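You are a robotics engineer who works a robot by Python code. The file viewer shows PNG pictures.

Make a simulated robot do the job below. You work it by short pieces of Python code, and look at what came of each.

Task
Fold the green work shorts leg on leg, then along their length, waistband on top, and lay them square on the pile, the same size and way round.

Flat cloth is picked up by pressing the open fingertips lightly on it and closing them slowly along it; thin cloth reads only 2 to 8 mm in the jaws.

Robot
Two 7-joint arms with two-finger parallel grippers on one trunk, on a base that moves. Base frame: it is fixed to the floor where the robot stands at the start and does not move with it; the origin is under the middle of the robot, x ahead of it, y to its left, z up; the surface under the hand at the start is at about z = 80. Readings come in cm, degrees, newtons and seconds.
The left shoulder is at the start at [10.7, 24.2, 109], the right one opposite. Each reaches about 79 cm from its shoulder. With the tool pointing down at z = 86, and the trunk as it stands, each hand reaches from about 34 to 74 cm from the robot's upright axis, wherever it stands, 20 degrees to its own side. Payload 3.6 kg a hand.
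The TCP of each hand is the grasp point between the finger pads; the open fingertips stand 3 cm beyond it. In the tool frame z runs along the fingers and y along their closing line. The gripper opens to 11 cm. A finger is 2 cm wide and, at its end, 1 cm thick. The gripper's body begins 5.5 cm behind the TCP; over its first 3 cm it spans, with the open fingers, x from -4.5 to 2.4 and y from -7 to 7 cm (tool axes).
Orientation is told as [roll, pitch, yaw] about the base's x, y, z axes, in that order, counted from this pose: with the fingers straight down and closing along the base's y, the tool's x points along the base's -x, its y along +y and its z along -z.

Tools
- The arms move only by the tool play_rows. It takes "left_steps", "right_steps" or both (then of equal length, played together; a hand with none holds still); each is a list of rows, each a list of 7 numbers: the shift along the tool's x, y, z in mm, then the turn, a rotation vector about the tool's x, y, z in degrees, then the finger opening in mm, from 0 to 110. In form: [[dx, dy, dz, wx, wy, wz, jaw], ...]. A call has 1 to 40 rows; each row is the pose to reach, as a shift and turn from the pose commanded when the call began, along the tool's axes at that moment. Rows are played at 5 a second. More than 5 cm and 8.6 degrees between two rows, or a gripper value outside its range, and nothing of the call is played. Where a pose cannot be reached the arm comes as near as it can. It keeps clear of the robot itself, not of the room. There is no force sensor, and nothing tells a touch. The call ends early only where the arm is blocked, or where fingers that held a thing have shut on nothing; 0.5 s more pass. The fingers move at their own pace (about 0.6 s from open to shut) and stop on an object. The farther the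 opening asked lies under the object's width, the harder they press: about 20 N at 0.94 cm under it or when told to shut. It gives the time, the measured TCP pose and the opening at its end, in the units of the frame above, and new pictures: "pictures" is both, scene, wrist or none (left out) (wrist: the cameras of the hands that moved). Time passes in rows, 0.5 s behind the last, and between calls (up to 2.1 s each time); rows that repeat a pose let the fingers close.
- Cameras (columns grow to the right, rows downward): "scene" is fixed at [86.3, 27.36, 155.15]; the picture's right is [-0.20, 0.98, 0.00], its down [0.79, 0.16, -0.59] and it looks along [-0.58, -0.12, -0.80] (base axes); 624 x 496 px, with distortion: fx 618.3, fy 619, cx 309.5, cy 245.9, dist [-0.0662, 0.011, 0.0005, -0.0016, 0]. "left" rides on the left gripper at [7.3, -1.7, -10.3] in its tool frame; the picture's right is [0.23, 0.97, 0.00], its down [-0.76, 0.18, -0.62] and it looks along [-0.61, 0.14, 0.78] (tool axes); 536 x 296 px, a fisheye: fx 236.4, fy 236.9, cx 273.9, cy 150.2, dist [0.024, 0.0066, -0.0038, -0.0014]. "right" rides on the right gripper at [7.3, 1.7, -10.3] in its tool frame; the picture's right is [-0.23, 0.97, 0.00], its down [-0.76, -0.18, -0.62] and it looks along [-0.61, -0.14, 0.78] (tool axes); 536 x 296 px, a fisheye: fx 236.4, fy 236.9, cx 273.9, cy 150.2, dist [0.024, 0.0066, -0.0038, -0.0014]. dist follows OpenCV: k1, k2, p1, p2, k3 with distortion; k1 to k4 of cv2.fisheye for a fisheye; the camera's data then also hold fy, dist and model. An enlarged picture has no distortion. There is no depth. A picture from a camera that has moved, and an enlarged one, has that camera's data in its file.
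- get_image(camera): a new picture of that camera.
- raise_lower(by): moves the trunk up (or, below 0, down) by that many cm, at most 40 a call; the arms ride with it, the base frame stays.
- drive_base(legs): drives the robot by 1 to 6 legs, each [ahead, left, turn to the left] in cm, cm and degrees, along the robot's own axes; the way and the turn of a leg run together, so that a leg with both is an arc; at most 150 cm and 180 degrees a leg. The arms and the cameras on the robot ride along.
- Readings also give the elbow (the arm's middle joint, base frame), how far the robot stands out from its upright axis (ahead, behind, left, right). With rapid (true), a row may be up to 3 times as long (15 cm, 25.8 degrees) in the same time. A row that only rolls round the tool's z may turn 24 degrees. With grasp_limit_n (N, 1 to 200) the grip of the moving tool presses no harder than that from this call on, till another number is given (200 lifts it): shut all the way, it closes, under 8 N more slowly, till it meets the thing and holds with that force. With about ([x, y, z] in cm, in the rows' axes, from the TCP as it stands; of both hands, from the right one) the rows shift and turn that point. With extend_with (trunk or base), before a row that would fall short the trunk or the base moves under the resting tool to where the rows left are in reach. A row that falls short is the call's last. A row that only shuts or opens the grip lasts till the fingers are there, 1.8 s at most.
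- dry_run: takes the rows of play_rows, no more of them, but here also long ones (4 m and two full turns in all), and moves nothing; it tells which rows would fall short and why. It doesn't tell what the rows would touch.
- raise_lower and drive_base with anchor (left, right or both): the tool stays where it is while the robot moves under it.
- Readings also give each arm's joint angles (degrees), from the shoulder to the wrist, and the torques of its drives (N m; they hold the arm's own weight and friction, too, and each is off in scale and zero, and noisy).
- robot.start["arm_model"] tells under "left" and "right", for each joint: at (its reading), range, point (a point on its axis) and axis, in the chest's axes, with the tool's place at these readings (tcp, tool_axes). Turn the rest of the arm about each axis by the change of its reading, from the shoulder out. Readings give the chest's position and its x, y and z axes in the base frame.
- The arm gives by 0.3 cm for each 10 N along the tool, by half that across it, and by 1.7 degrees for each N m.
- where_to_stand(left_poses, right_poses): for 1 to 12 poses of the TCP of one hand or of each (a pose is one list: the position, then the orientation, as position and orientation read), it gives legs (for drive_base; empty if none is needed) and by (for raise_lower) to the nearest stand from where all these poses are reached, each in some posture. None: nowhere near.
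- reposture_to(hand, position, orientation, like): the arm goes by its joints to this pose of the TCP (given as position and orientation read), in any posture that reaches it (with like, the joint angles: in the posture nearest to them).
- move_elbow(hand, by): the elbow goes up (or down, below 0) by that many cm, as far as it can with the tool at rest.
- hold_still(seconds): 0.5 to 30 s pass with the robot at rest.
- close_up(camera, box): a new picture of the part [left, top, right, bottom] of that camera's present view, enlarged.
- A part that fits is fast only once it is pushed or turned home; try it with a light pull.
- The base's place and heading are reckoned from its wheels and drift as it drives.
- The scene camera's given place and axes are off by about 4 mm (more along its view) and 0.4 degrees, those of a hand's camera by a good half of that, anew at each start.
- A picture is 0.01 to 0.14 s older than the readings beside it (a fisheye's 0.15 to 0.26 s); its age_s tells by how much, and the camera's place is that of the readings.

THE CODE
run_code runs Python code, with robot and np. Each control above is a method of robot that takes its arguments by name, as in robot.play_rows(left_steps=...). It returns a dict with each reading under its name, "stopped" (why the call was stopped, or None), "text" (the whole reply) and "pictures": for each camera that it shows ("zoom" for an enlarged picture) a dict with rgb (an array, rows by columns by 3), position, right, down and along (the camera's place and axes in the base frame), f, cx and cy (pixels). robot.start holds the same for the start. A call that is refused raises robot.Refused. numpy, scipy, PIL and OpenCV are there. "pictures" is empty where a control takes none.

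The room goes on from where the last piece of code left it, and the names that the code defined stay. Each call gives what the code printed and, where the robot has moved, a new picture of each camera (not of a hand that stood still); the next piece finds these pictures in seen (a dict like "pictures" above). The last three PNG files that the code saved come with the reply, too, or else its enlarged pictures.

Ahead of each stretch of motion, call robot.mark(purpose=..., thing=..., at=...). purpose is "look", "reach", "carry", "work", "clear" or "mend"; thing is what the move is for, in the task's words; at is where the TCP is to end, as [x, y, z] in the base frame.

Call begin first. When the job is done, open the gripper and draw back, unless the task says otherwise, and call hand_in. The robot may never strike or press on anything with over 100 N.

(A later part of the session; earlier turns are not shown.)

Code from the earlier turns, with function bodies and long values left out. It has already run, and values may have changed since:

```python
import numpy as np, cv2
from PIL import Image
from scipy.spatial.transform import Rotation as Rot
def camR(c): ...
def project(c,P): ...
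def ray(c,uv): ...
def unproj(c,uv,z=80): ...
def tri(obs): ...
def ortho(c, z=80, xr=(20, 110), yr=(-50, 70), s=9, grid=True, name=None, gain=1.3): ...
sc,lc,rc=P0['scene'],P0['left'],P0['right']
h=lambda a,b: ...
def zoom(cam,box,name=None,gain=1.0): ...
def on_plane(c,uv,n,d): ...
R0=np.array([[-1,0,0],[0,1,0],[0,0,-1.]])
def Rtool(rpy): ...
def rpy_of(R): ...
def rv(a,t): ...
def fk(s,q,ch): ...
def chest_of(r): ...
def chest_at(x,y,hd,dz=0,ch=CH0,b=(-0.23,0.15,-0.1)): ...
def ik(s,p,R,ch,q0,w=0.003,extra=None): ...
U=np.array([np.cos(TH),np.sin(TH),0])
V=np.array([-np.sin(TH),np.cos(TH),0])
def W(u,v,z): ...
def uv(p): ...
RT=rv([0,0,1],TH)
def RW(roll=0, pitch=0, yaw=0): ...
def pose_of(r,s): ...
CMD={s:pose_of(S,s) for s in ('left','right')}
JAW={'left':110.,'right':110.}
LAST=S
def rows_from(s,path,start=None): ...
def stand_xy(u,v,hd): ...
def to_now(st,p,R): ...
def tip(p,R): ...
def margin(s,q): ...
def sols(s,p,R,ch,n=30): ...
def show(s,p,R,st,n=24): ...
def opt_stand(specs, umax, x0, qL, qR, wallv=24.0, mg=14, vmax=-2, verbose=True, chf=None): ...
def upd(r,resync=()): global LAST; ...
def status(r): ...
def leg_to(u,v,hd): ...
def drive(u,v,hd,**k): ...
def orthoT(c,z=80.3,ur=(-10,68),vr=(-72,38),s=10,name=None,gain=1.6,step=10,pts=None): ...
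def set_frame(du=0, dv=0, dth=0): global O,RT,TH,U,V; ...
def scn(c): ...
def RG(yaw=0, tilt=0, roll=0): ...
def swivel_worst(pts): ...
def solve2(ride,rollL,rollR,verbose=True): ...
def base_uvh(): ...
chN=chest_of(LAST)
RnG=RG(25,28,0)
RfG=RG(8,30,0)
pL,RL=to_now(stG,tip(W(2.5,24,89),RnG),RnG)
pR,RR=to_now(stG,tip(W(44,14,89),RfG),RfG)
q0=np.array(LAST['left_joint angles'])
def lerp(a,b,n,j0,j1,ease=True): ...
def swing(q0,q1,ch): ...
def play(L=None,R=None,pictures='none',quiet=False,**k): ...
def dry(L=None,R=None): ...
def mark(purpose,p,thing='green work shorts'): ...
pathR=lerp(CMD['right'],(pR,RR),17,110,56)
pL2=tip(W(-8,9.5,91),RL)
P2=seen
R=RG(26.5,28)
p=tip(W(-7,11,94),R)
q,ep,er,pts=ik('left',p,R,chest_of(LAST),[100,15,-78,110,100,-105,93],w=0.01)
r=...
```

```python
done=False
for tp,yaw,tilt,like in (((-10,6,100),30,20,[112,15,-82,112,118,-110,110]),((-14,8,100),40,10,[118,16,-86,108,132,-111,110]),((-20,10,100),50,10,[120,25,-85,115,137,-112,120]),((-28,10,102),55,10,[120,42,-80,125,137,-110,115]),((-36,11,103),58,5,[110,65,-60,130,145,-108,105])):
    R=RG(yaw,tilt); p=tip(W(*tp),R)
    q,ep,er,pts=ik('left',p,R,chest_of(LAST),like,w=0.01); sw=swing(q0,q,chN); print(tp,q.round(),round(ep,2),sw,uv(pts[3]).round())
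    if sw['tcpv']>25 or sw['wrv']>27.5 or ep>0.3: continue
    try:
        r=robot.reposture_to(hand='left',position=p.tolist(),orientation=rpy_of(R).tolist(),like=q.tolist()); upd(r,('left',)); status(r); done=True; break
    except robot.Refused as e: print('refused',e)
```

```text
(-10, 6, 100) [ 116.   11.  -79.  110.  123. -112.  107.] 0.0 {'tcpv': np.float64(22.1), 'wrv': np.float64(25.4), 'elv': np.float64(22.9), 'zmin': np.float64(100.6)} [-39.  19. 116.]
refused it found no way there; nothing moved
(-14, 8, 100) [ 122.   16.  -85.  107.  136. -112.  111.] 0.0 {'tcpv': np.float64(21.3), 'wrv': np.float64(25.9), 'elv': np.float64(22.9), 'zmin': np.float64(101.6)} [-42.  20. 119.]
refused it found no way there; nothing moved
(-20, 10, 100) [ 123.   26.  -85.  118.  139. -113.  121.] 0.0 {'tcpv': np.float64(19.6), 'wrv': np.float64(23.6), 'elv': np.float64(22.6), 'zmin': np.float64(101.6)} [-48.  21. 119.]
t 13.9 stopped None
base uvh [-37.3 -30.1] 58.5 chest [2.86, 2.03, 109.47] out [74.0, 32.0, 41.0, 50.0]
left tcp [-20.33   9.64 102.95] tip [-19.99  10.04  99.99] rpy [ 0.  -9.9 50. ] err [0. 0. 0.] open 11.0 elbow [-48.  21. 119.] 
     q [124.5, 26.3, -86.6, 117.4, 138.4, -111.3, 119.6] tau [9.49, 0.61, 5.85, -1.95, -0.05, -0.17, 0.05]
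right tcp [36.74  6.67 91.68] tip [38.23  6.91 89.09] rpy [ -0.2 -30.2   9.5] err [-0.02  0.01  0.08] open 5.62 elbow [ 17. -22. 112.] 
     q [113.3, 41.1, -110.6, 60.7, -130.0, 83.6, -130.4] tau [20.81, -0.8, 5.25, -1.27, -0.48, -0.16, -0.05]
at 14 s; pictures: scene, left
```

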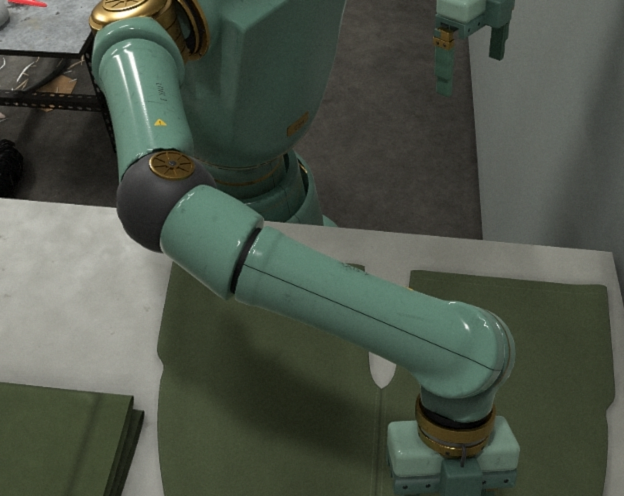

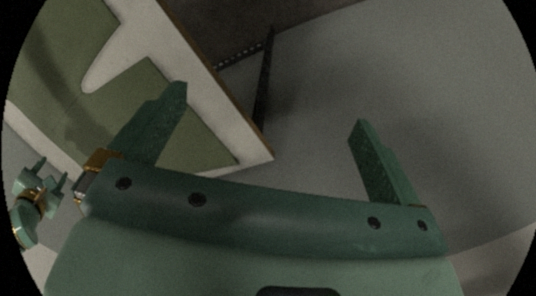

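```python
P3=seen
def key(st,tp,yaw,tilt,roll,j=10):
    R=RG(yaw,tilt,roll); p,R=to_now(stand_xy(*st),tip(W(*tp),R),R); return (p,R,j)
def test_fold(G,ride,du,rollL,tiltL,yawL=0,rollR=45):
    E=(G[0]+du,G[1]-ride,G[2])
    L=[key(G,(2.5,27,87),25,28,0),key(G,(2.5,29.8,80.3),25,28,0),key(G,(3,26,88),20,25,0),key(G,(3.5,17,100),10,20,8),key(E,(2.5,-24,92),(10+yawL)/2,(20+tiltL)/2,rollL*.7),key(E,(2.5,-30.5,81.5),yawL,tiltL,rollL),key(E,(2.5,-34,84),yawL,tiltL,rollL)]
    Rr=[key(G,(46,16,87),8,30,0),key(G,(46,18.8,80.3),8,30,0),key(G,(46.5,17.5,85),8,30,10),key(G,(47,15,90),5,28,20),key(E,(46,-18,86),2,24,35),key(E,(46,-19.5,81.5),0,20,rollR),key(E,(46,-24,85),0,20,rollR)]
    print('---',G,ride,du,rollL,tiltL,yawL); dry(L,Rr)
for G_,ride,du,ro,ti in (((-32.5,-21,57),30,-2,25,20),((-32.5,-21,57),30,-2,10,20),((-32.5,-21,57),38,-3,30,20),((-30,-19,48),30,-2,30,15),((-30,-21,50),30,-3,20,15)):
    test_fold(G_,ride,du,ro,ti)
```

```text
--- (-32.5, -21, 57) 30 -2 25 20 0
left hand would fall short: row 6, 7 (row 6: joint 2 at its end (1 is at the shoulder); short by 0.8 cm and 1.0 degrees; no clear posture reaches the last pose from here; it does with the base -7.1 cm ahead and -7.1 to the left; it does with the tool turned by [-14.0, 1.0, -5.0] degrees about the base axes; with extend_with the robot looks for a place from which the rows are in reach)
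--- (-32.5, -21, 57) 30 -2 10 20 0
every row is in reach
--- (-32.5, -21, 57) 38 -3 30 20 0
every row is in reach
--- (-30, -19, 48) 30 -2 30 15 0
left hand would fall short: row 7 (row 7: joint 2 at its end (1 is at the shoulder); short by 2.7 cm and 0.0 degrees; the last pose is in reach with the trunk moved by 10.0 cm; with extend_with the robot looks for a place from which the rows are in reach)
right hand would fall short: row 2 (row 2: the arm is stretched; short by 0.8 cm and 0.0 degrees; another posture of the arm reaches the last pose; with extend_with the robot looks for a place from which the rows are in reach)
--- (-30, -21, 50) 30 -3 20 15 0
right hand would fall short: row 2 (row 2: the arm is stretched; short by 2.3 cm and 0.0 degrees; another posture of the arm reaches the last pose; with extend_with the robot looks for a place from which the rows are in reach)
at 14 s; pictures: scene
```

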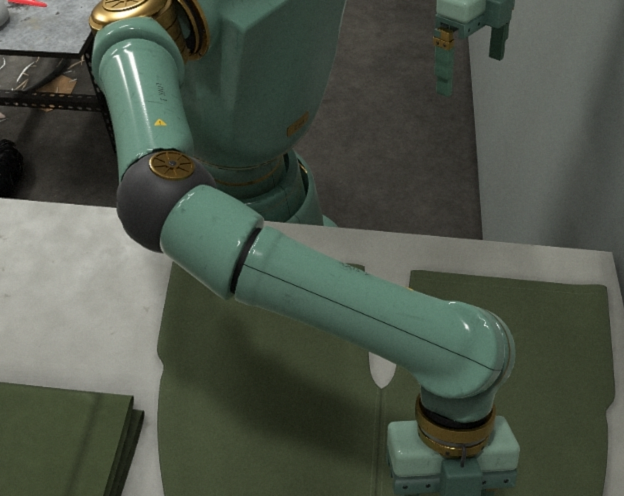

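```python
G=(-32.5,-21,57.5)
k=key(G,(2.5,26,87),25,28,0)
mark('reach',tip(W(2.5,29.8,80.3),RnG))
r=play(L=lerp(CMD['left'],k[:2],9,110,56))
```

```text
t 16.2 stopped None
base uvh [-37.3 -30.1] 58.5 chest [2.87, 2.03, 109.47] out [74.0, 32.0, 35.0, 50.0]
left tcp [-4.4  16.85 89.67] tip [-3.14 17.46 87.02] rpy [  0.1 -27.8  25.7] err [ 0.03 -0.05  0.02] open 5.62 elbow [-40.  20. 104.] 
     q [93.2, 13.2, -81.0, 92.9, 87.3, -92.5, 74.1] tau [12.01, 0.04, 6.45, 0.73, -0.25, 0.2, 0.06]
right tcp [36.76  6.67 91.68] tip [38.24  6.91 89.08] rpy [ -0.2 -30.1   9.5] err [0.   0.01 0.08] open 5.62 elbow [ 17. -22. 112.] 
     q [113.3, 41.1, -110.6, 60.7, -130.1, 83.6, -130.4] tau [20.41, -1.23, 5.31, -1.5, -0.45, -0.18, -0.06]
at 16 s; pictures: scene, left
```

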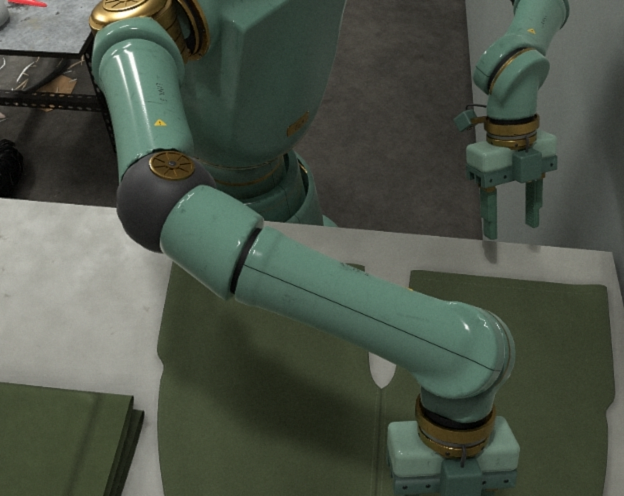

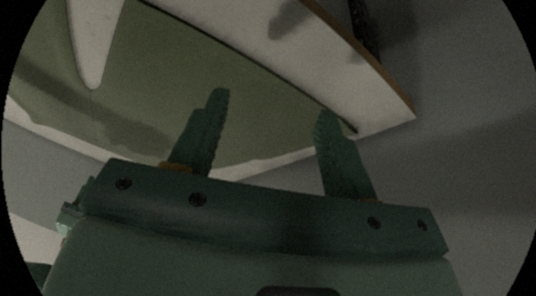

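```python
P4=seen
zl=zoom('left',[280,60,440,180],'z3.png',2)
orthoT(zl,ur=(-10,15),vr=(15,40),s=28,name='z1.png',step=5,gain=1.6)
zr=zoom('right',[150,0,450,140])
orthoT(zr,ur=(25,60),vr=(-10,40),s=18,name='z2.png',step=5,gain=1.6)
```

```text
at 16 s; pictures: z3.png, z1.png, z2.png
```

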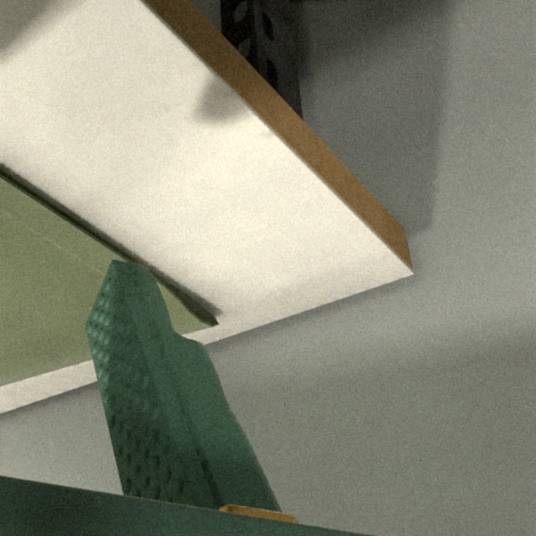

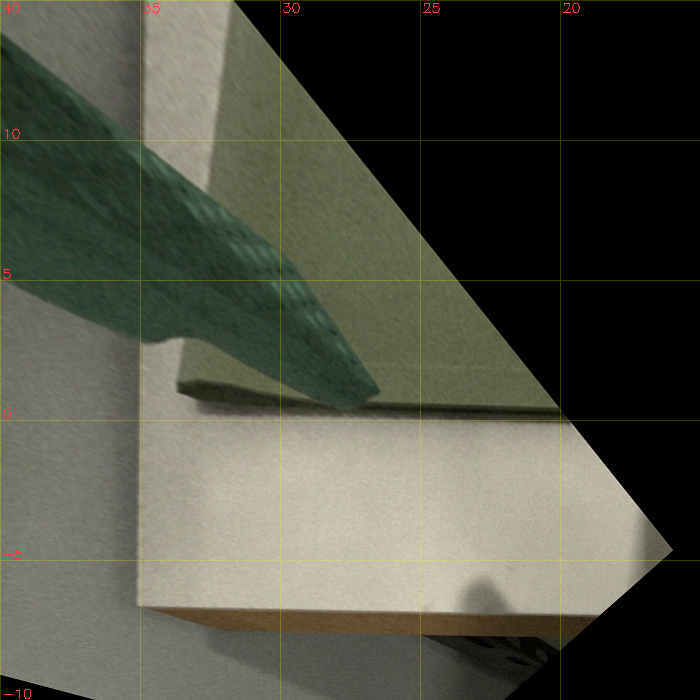

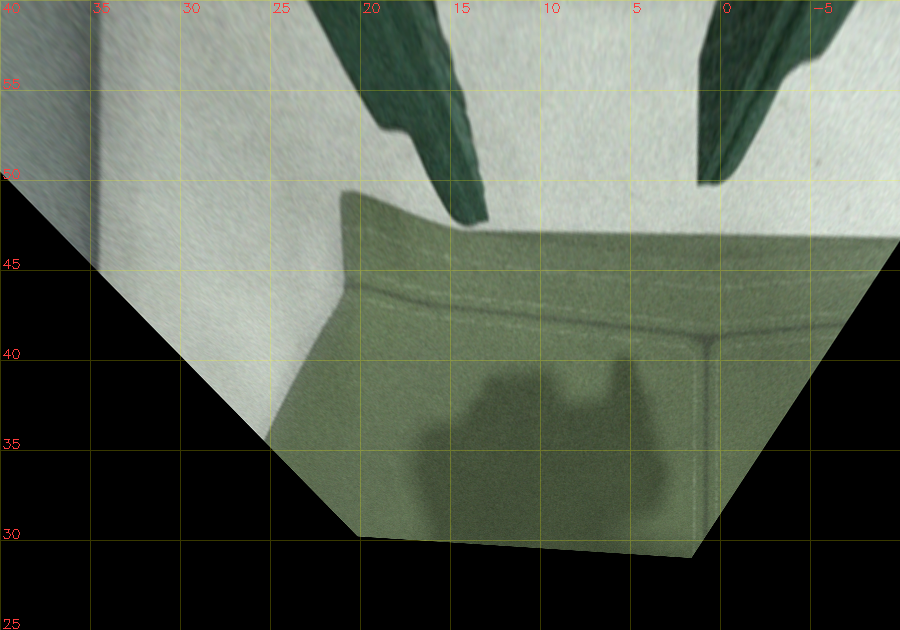

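```python
set_frame(0,0.8,0)
print(base_uvh())
r=drive(-32,-22.7,59.5)
```

```text
[-37.30569024 -30.90708222  58.53      ]
leg [ 9.8 -0.3  1. ]
t 18.6 stopped None
base uvh [-32.  -22.7] 59.6 chest [7.37, 10.72, 109.44] out [75.0, 31.0, 35.0, 50.0]
left tcp [ 0.09 24.85 89.65] tip [ 1.34 25.48 87.  ] rpy [  0.1 -27.9  26.7] err [0. 0. 0.] open 5.62 elbow [-36.  27. 104.] 
     q [93.1, 13.3, -81.1, 93.1, 87.1, -92.4, 74.2] tau [12.04, -0.3, 6.69, 0.63, -0.19, 0.1, 0.06]
right tcp [41.44 15.35 91.66] tip [42.92 15.61 89.06] rpy [ -0.2 -30.1  10.5] err [0. 0. 0.] open 5.62 elbow [ 23. -14. 112.] 
     q [113.3, 41.1, -110.6, 60.7, -130.0, 83.6, -130.4] tau [20.82, -0.84, 5.3, -1.38, -0.51, -0.14, -0.07]
at 19 s; pictures: scene, right, left
```

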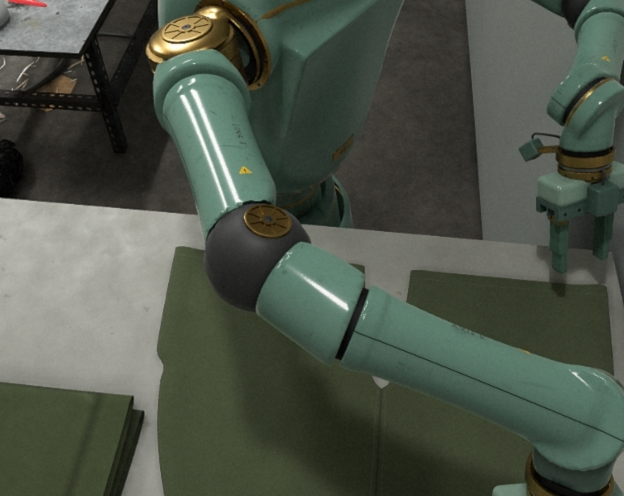

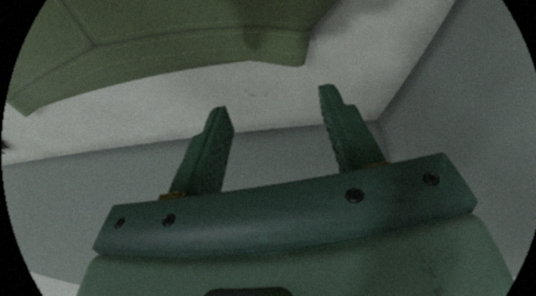

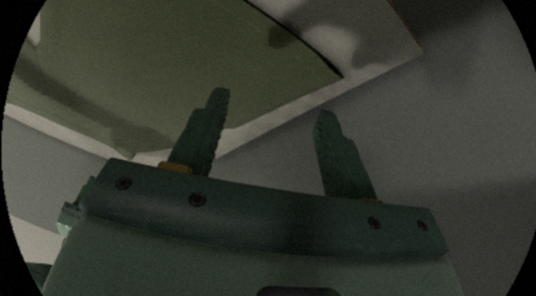

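```python
P5=seen
zl2=zoom('left',[280,0,440,130],'z3.png',2.2)
orthoT(zl2,z=80.1,ur=(-10,15),vr=(15,40),s=28,name='z1.png',step=5,gain=2)
zr2=zoom('right',[200,0,380,120])
orthoT(zr2,z=80.3,ur=(30,60),vr=(5,40),s=24,name='z2.png',step=5,gain=1.6)
print(uv(zl2['position']),uv(zr2['position']))
```

```text
[-9.25948682 18.24658981 95.41      ] [29.7327857  14.95764109 96.87      ]
at 19 s; pictures: z3.png, z1.png, z2.png
```

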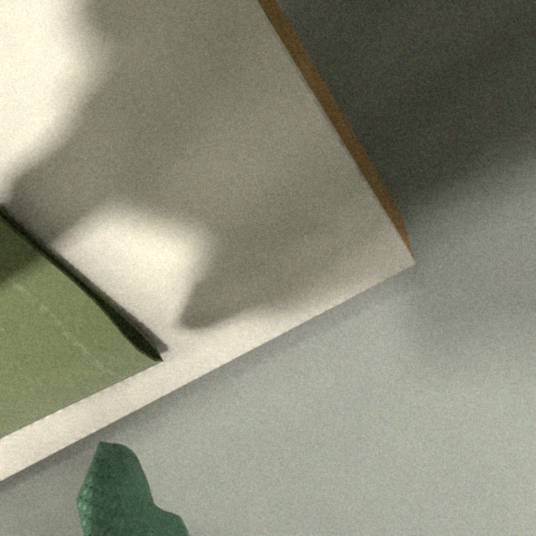

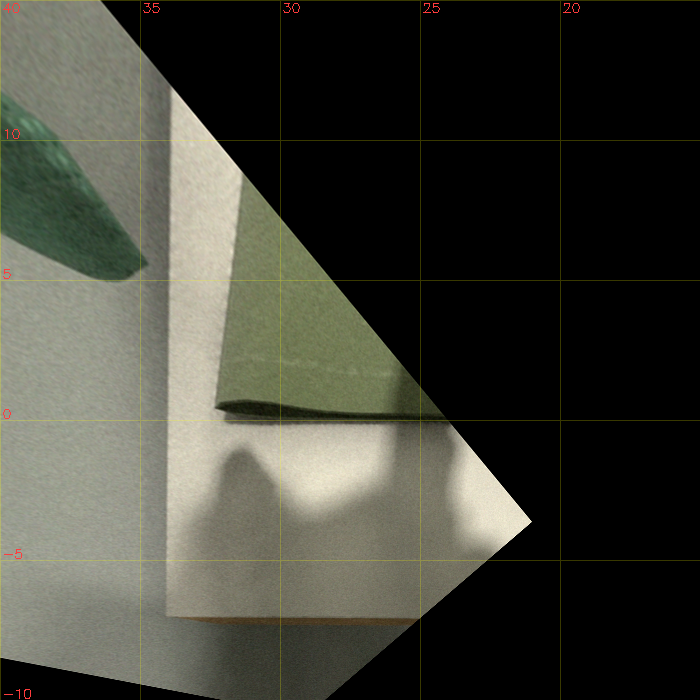

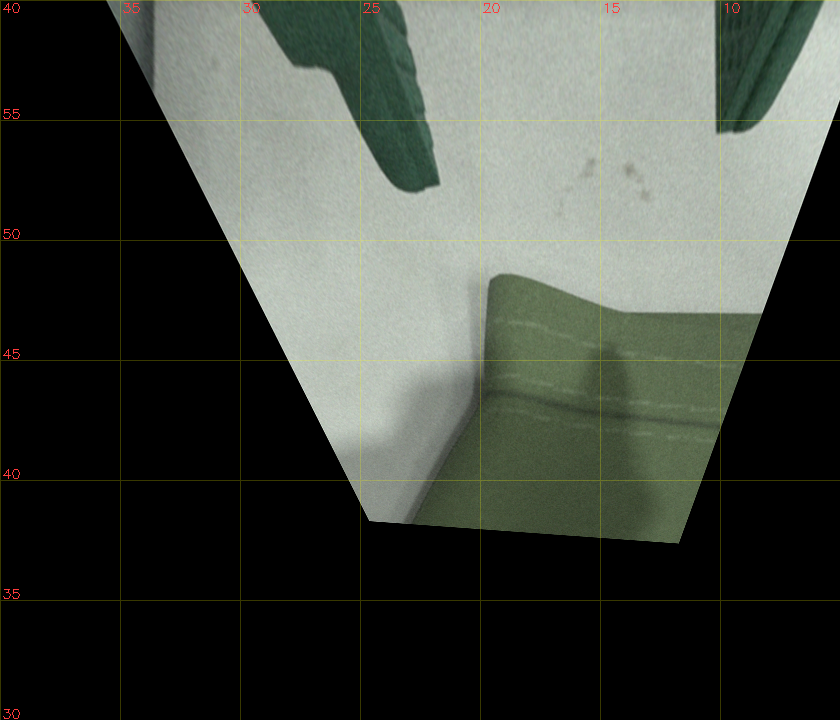

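```python
def T(obs): p,e=tri(obs); return uv(p).round(2),e
print('table corner',T([(zl,(414,273)),(zl2,(415,263))]))
print('hem corner',T([(zl,(217,324)),(zl2,(163,360))]))
print('table corner w scene',T([(zl,(414,273)),(zl2,(415,263)),(scn(sc),h(1224,504))]))
def opx(c,u,v,z=80.3): return project(c,W(u,v,z))
# earlier ortho was in the frame 0.8 to the right
print('waist corner',T([(zr,opx(zr,49.35,21.0-0.8)),(zr2,opx(zr2,48.45,19.55))]))
print('band seam end',T([(zr,opx(zr,44.1,20.85-0.8)),(zr2,opx(zr2,43.6,19.95))]))
print('waist kink',T([(zr,opx(zr,47.2,14.6-0.8)),(zr2,opx(zr2,47.0,14.1))]))
print('centre seam',T([(P2['right'],(201,62)),(P5['right'],(94,45))]))
print('back corner',T([(P2['right'],(412,128)),(P5['right'],(378,122))]))
# where the model says the fingertips are in the hand pictures
for s in ('left','right'):
    p,R=pose_of(LAST,s); o=LAST[s+'_opening']/2
    print(s,project(P5[s],[p+3*R[:,2]+o*R[:,1],p+3*R[:,2]-o*R[:,1]]).round(1))
zf=zoom('left',[190,60,360,180],'z1.png',2.5)
p,R=pose_of(LAST,'left'); o=2.81
im=np.clip(zf['rgb']*2.5,0,255).astype(np.uint8)
for sy in (-1,1):
    for dx in (-1,0,1):
        for dy in (0,1):
            for dz in (3,2,0):
                a=project(zf,p+dz*R[:,2]+sy*(o+dy)*R[:,1]+dx*R[:,0]); cv2.circle(im,(int(a[0]),int(a[1])),2,(255,0,0) if dz==3 else (255,255,0),-1)
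Image.fromarray(im).resize((1072,1072)).save('z1.png')
```

```text
table corner (array([-7.1 , 32.91, 81.18]), [0.06, 0.06])
hem corner (array([-0.42, 30.83, 81.66]), [0.16, 0.16])
table corner w scene (array([-6.83, 34.02, 80.32]), [0.18, 0.21, 0.06])
waist corner (array([47.48, 19.22, 81.38]), [0.18, 0.18])
band seam end (array([43.6 , 19.83, 80.54]), [0.17, 0.17])
waist kink (array([47.65, 14.03, 79.82]), [0.12, 0.12])
centre seam (array([ 4.111e+01, -6.000e-02,  8.032e+01]), [0.23, 0.23])
back corner (array([64.43, 34.65, 79.89]), [0.0, 0.0])
left [[315.  120.3]
 [231.  103.4]]
right [[317.4 104.9]
 [233.5 121.9]]
at 19 s; pictures: z1.png
```

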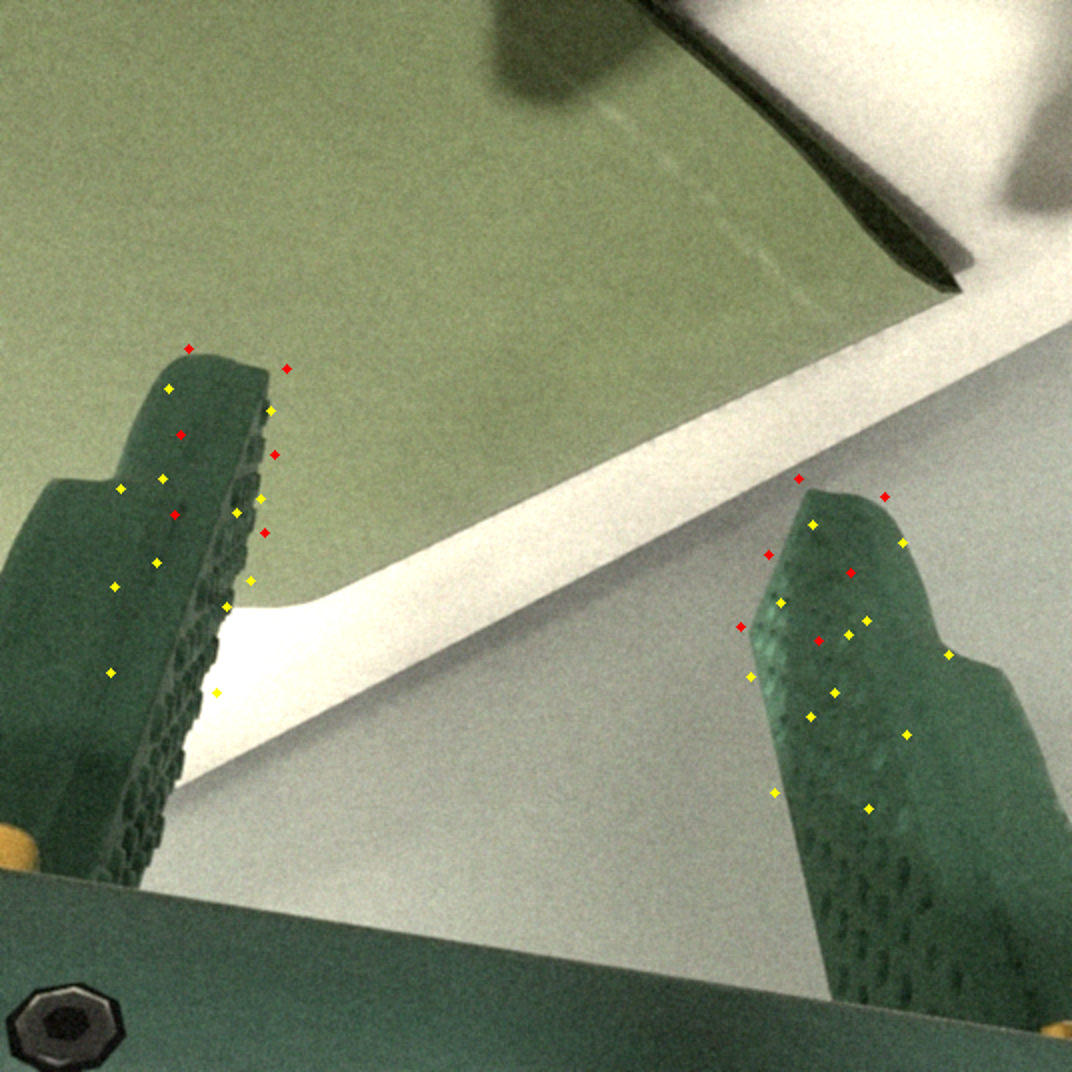

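```python
def edge_tcp(P,R):
    # TCP such that the lowest edge of the fingertips is at P
    sx=-np.sign(R[2,0]) if abs(R[2,0])>0.03 else 0
    return P-3*R[:,2]-sx*R[:,0]
def spline_path(start,keys,ns,j0):
    # smooth path through key poses (p,R,jaw); ns rows for each stretch
    from scipy.interpolate import PchipInterpolator
    t=np.r_[0,np.cumsum(ns)]; Rr=start[1]
    X=np.array([np.r_[start[0],0,0,0,j0]]+[np.r_[p,Rot.from_matrix(R@Rr.T).as_rotvec(),j] for p,R,j in keys])
    f=PchipInterpolator(np.r_[-1,t,t[-1]+1],np.vstack([X[0],X,X[-1]]),axis=0)
    return [(x[:3],Rot.from_rotvec(x[3:6]).as_matrix()@Rr,float(np.clip(x[6],0,110))) for x in f(np.arange(1,t[-1]+1))]
def sp(s,keys,ns): return spline_path(CMD[s],keys,ns,JAW[s])
RnG=RG(30,30); RfG=RG(8,31)
def E_(u,v,z,R,j): return (edge_tcp(W(u,v,z),R),R,j)
L=sp('left',[E_(2.2,29.8,82.5,RnG,58),E_(2.2,29.8,80.15,RnG,58)],[5,4])
Rr=sp('right',[E_(45.2,17.6,83,RfG,58),E_(45.2,17.6,80.15,RfG,58)],[5,4])
if dry(L,Rr).startswith('every'):
    mark('reach',L[-1][0]); r=play(L,Rr)
```

```text
every row is in reach
t 21.3 stopped None
base uvh [-32.  -22.7] 59.6 chest [7.34, 10.69, 109.45] out [78.0, 31.0, 34.0, 50.0]
left tcp [ 1.61 29.45 83.32] tip [ 2.9  30.2  80.72] rpy [  0.1 -29.9  29.8] err [-0.04 -0.03  0.07] open 5.62 elbow [-35.  26. 100.] 
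     q [86.0, 11.5, -81.3, 81.0, 75.6, -81.5, 64.9] tau [12.77, -0.65, 6.26, 1.12, -0.19, 0.16, 0.06]
right tcp [44.51 17.41 83.24] tip [46.04 17.63 80.67] rpy [ -0.1 -30.9   8.1] err [-0.01 -0.09  0.  ] open 5.91 elbow [ 19.  -8. 106.] 
     q [99.1, 28.7, -106.4, 32.7, -124.8, 71.1, -134.5] tau [21.95, 0.78, 3.23, -1.39, -0.36, -0.06, -0.04]
at 21 s; pictures: scene, right, left
```

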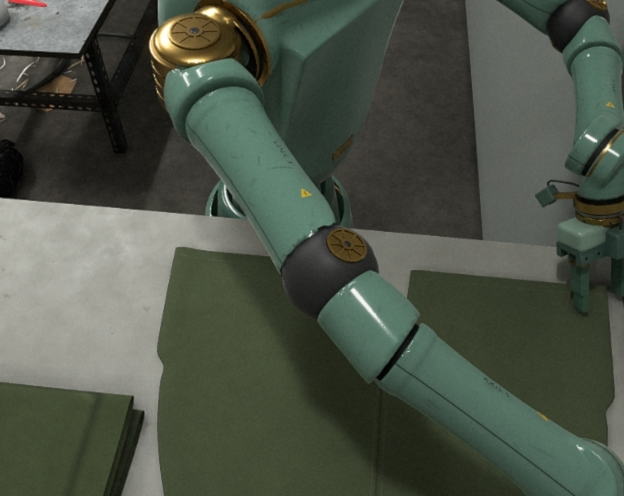

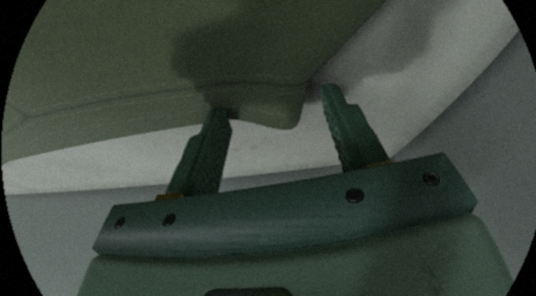

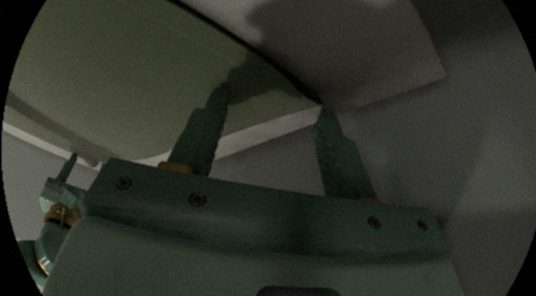

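```python
a=zoom('left',[195,45,365,165],'z1.png',2.5)
b=zoom('right',[190,50,370,170],'z2.png',2.2)
for n in ('z1.png','z2.png'): Image.open(n).resize((900,900),Image.BICUBIC).save(n)
```

```text
at 21 s; pictures: z1.png, z2.png
```

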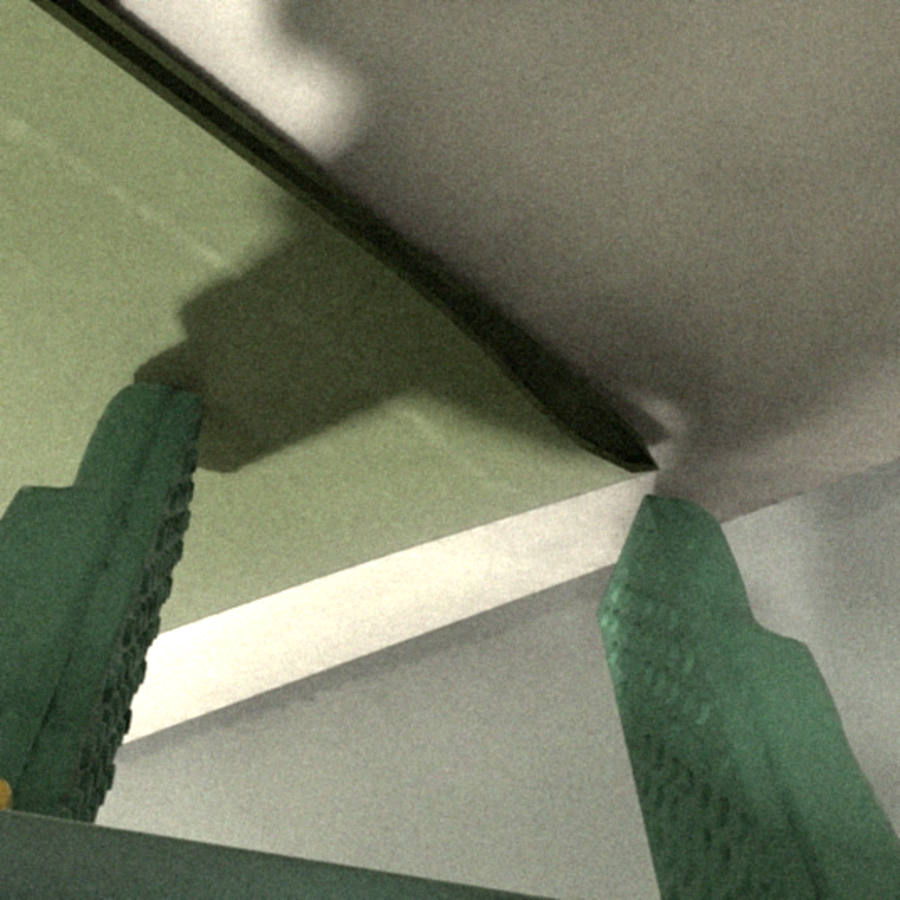

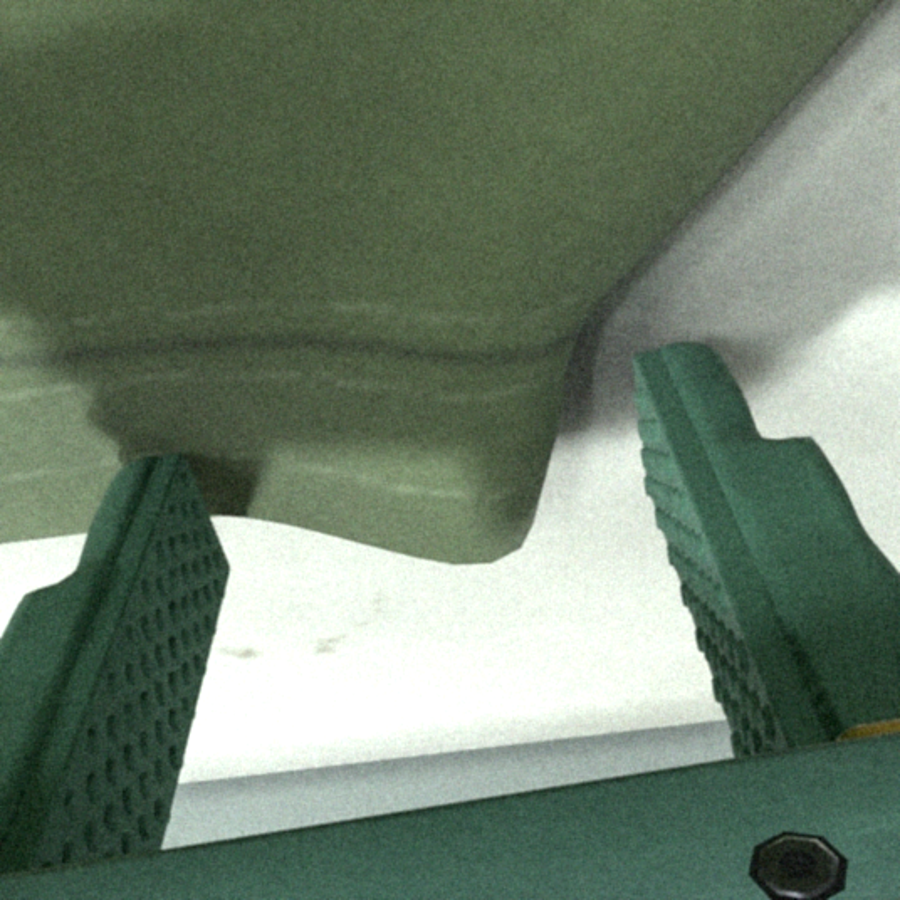

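```python
def shift(s,d,j=None): return (CMD[s][0]+d[0]*U+d[1]*V+np.array([0,0,d[2]]),CMD[s][1],JAW[s] if j is None else j)
r=play([shift('left',(0.1,0,-0.3))],[shift('right',(0,0,-0.35))])
```

```text
t 22.3 stopped None
base uvh [-32.  -22.7] 59.6 chest [7.3, 10.64, 109.46] out [78.0, 31.0, 34.0, 50.0]
left tcp [ 1.72 29.44 83.08] tip [ 3.02 30.18 80.48] rpy [  0.  -30.   29.9] err [-0.04 -0.05  0.13] open 5.89 elbow [-35.  26. 100.] 
     q [85.7, 11.3, -81.3, 80.5, 75.3, -81.0, 64.5] tau [11.93, -0.71, 5.7, 1.1, -0.11, 0.13, 0.06]
right tcp [44.48 17.4  83.14] tip [46.01 17.6  80.57] rpy [ -0.4 -31.1   8.3] err [-0.04 -0.11  0.25] open 5.89 elbow [ 19.  -7. 106.] 
     q [98.9, 28.4, -106.4, 32.1, -124.8, 70.9, -134.7] tau [18.49, 1.08, 2.63, -0.87, 0.22, 0.37, 0.09]
at 22 s; pictures: scene
```

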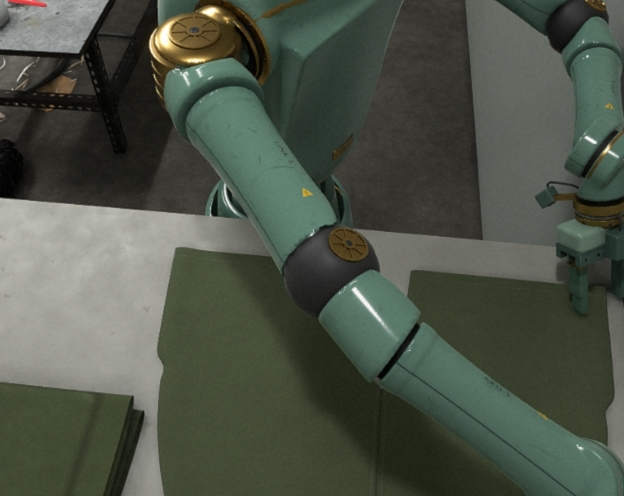

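```python
def close_rows(s,inward,dz,js=(58,51,44,37,30,23,16,0,0,0)):
    p,R=CMD[s]; n=len(js)-2; out=[]
    for i,j in enumerate(js):
        f=min(1,i/(n-1)); out.append((p+inward*f*R[:,1]+np.array([0,0,dz]),R,j))
    return out
mark('reach',CMD['left'][0])
r=play(close_rows('left',-0.9,-0.17),close_rows('right',-0.9,0))
a=zoom('left',[195,45,365,165],'z1.png',2.5)
b=zoom('right',[190,50,370,170],'z2.png',2.2)
for n in ('z1.png','z2.png'): Image.open(n).resize((800,800),Image.BICUBIC).save(n)
```

```text
t 24.4 stopped None
base uvh [-32.  -22.7] 59.6 chest [7.28, 10.61, 109.46] out [77.0, 31.0, 34.0, 49.0]
left tcp [ 2.11 28.63 83.11] tip [ 3.43 29.39 80.52] rpy [ -0.1 -30.4  30. ] err [-0.09 -0.07  0.33] open 0.34 elbow [-35.  26. 100.] 
     q [85.5, 10.5, -81.5, 81.0, 74.5, -81.3, 66.0] tau [9.99, 0.09, 4.51, 0.81, -0.01, -0.12, 0.02]
right tcp [44.51 16.56 83.22] tip [46.05 16.8  80.65] rpy [  0.3 -31.2   8.1] err [-0.13 -0.05  0.33] open 0.89 elbow [ 20.  -9. 106.] 
     q [99.8, 32.0, -107.1, 38.4, -126.1, 70.9, -131.5] tau [17.39, 1.68, 2.9, -1.23, 0.01, 0.24, -0.02]
at 25 s; pictures: scene, right, left, z1.png, z2.png
```

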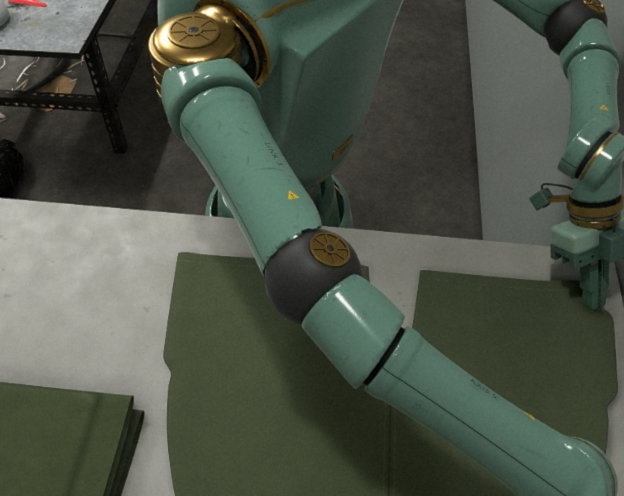

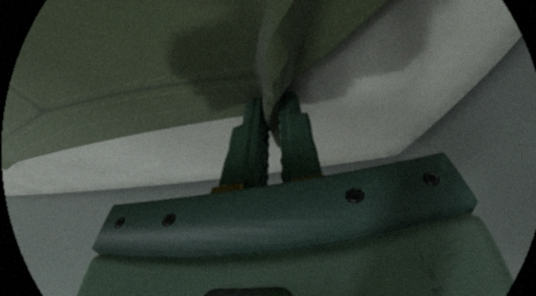

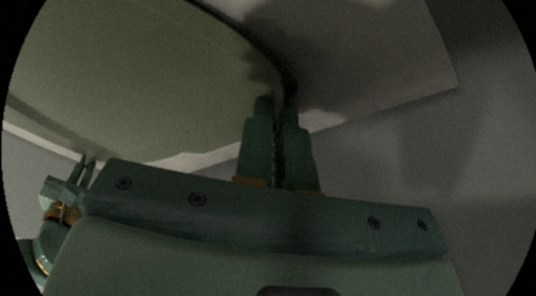

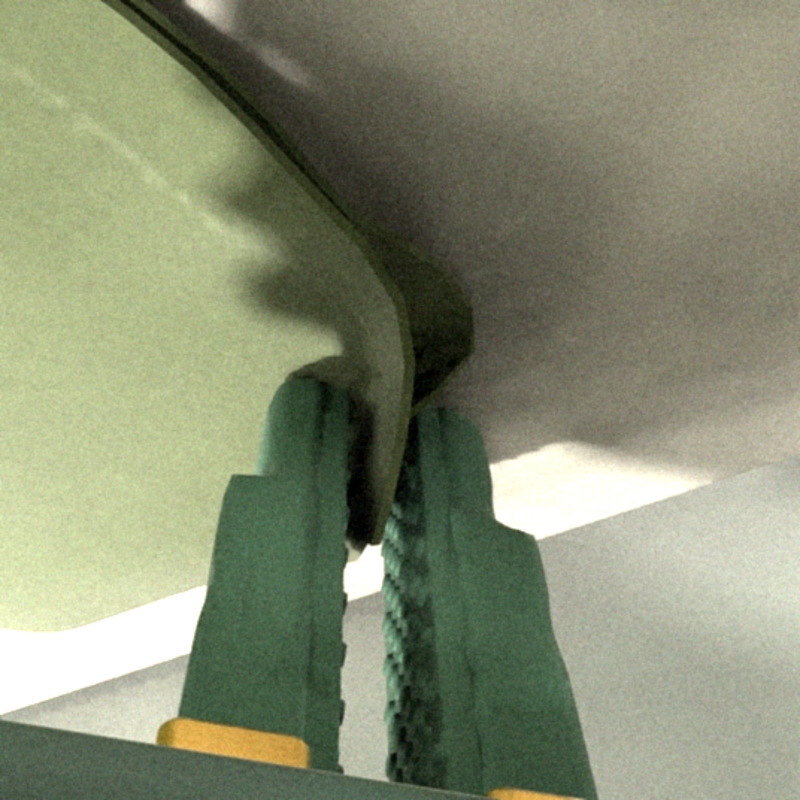

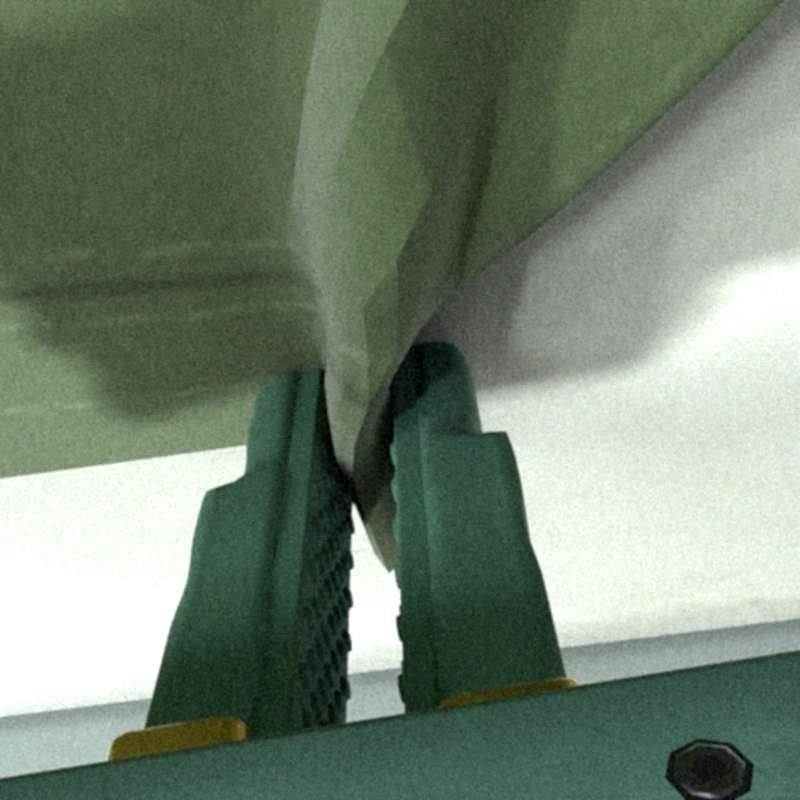

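```python
def RH(yaw=0,tilt=0,roll=0): return RT@rv([0,0,1],np.radians(yaw))@rv([1,0,0],np.radians(roll))@rv([0,1,0],np.radians(-tilt))@R0
def K(tp,yaw,tilt,roll,j=0,st=None):
    R=RH(yaw,tilt,roll); p=tip(W(*tp),R)
    if st is not None: p,R=to_now(stand_xy(*st),p,R)
    return (p,R,j)
b0=base_uvh(); E1=(b0[0],b0[1]-11,b0[2]); E2=(b0[0],b0[1]-30,b0[2])
kL=[K((3.5,27.5,86),26,29,0),K((3.7,22.5,93),14,27,3),K((4,15.8,100),0,25,8)]
kR=[K((46,15.8,84),6,31,8),K((45.9,13.8,87.5),3,31,22),K((45.8,11.5,90.5),0,31,36)]
for yl,tl,rl in ((-25,25,30),(-15,20,25),(-20,15,35)):
    dry(kL+[kL[-1],K((3.6,-22,92),yl*.6,tl,rl*.7,st=E2),K((3.4,-26.8,82),yl,tl,rl,st=E2),K((1.5,-32,85),yl,tl,rl,st=E2)],
        kR+[K((45.8,11.5,90.5),0,31,36,st=E1),K((45.8,-11,87),-4,31,45,st=E2),K((45.8,-13,82.5),-6,31,50,st=E2),K((44,-20,86),-6,31,50,st=E2)])
orthoT(scn(seen['scene']),ur=(-10,45),vr=(-45,38),s=12,name='z1.png',step=5)
```

```text
left hand would fall short: row 7 (row 7: the arm would meet the robot's body; short by 1.8 cm and 0.0 degrees; the last pose is in reach with the trunk moved by 5.0 cm; with extend_with the robot looks for a place from which the rows are in reach)
every row is in reach
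left hand would fall short: row 7 (row 7: the arm would meet the robot's body; short by 0.5 cm and 0.0 degrees; another posture of the arm reaches the last pose; with extend_with the robot looks for a place from which the rows are in reach)
at 25 s; pictures: scene, z1.png
```

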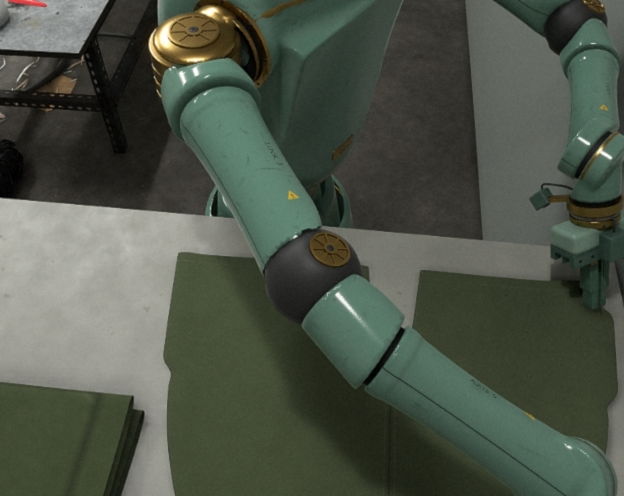

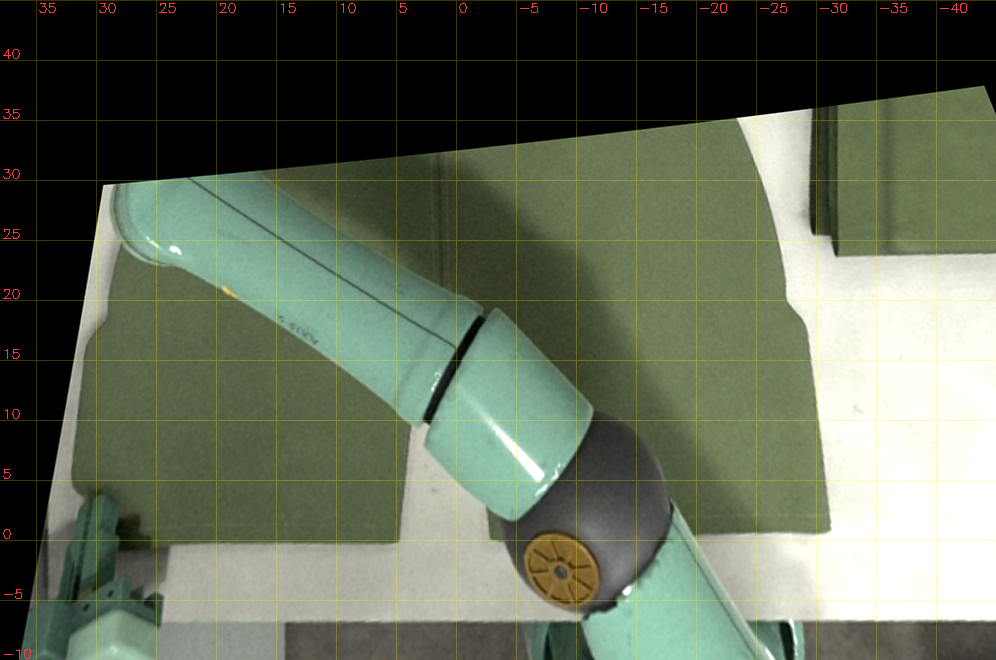

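```python
L=sp('left',kL,[4,4,4]); Rr=sp('right',kR,[4,4,4])
mark('work',tip(W(3.4,-26.8,82),RH(-15,20,25)))
r=play(L,Rr)
```

```text
t 27.4 stopped None
base uvh [-32.  -22.7] 59.6 chest [7.38, 10.68, 109.47] out [70.0, 31.0, 30.0, 58.0]
left tcp [  2.75  15.31 102.67] tip [ 4.02 15.69 99.98] rpy [  8.9 -24.7  -3.9] err [ 0.02 -0.11 -0.02] open 0.33 elbow [-31.  25. 112.] 
     q [108.9, 2.6, -75.6, 92.0, 109.1, -104.5, 60.5] tau [11.08, 0.91, 6.84, -0.49, -0.25, 0.08, 0.03]
right tcp [44.27  9.84 92.54] tip [45.81 11.35 90.46] rpy [ 40.3 -24.6 -19.4] err [ 0.01 -0.15 -0.04] open 0.49 elbow [ 25. -27. 109.] 
     q [104.5, 67.1, -96.6, 84.9, -135.9, 55.4, -93.1] tau [15.68, 0.22, 7.34, -0.59, -0.5, -0.57, -0.05]
at 27 s; pictures: scene, right, left
```

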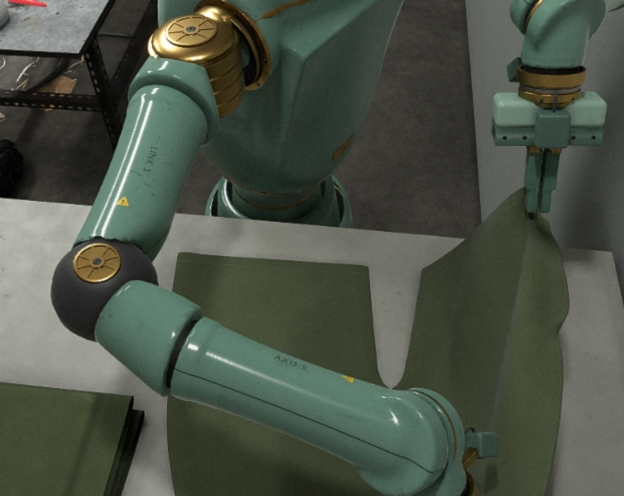

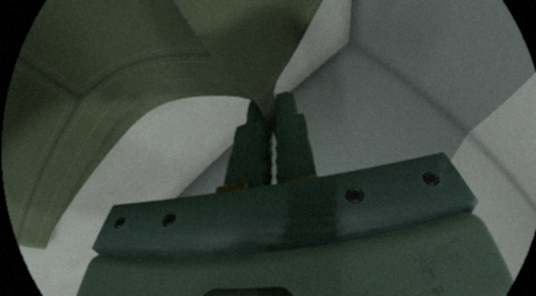

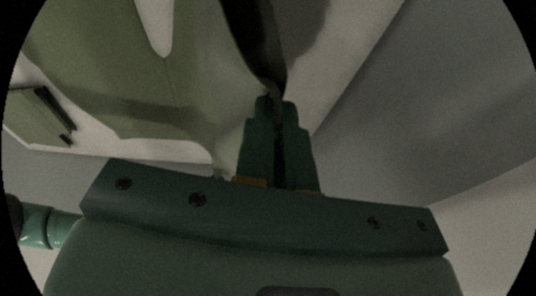

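```python
a=zoom('left',[120,0,360,180],'z1.png',2.5)
b=zoom('right',[190,0,370,150],'z2.png',2.5)
c=zoom('scene',[400,170,624,496],'z3.png',1.8)
for n in ('z1.png','z2.png'): Image.open(n).resize((900,900),Image.BICUBIC).save(n)
```

```text
at 28 s; pictures: z3.png, z1.png, z2.png
```

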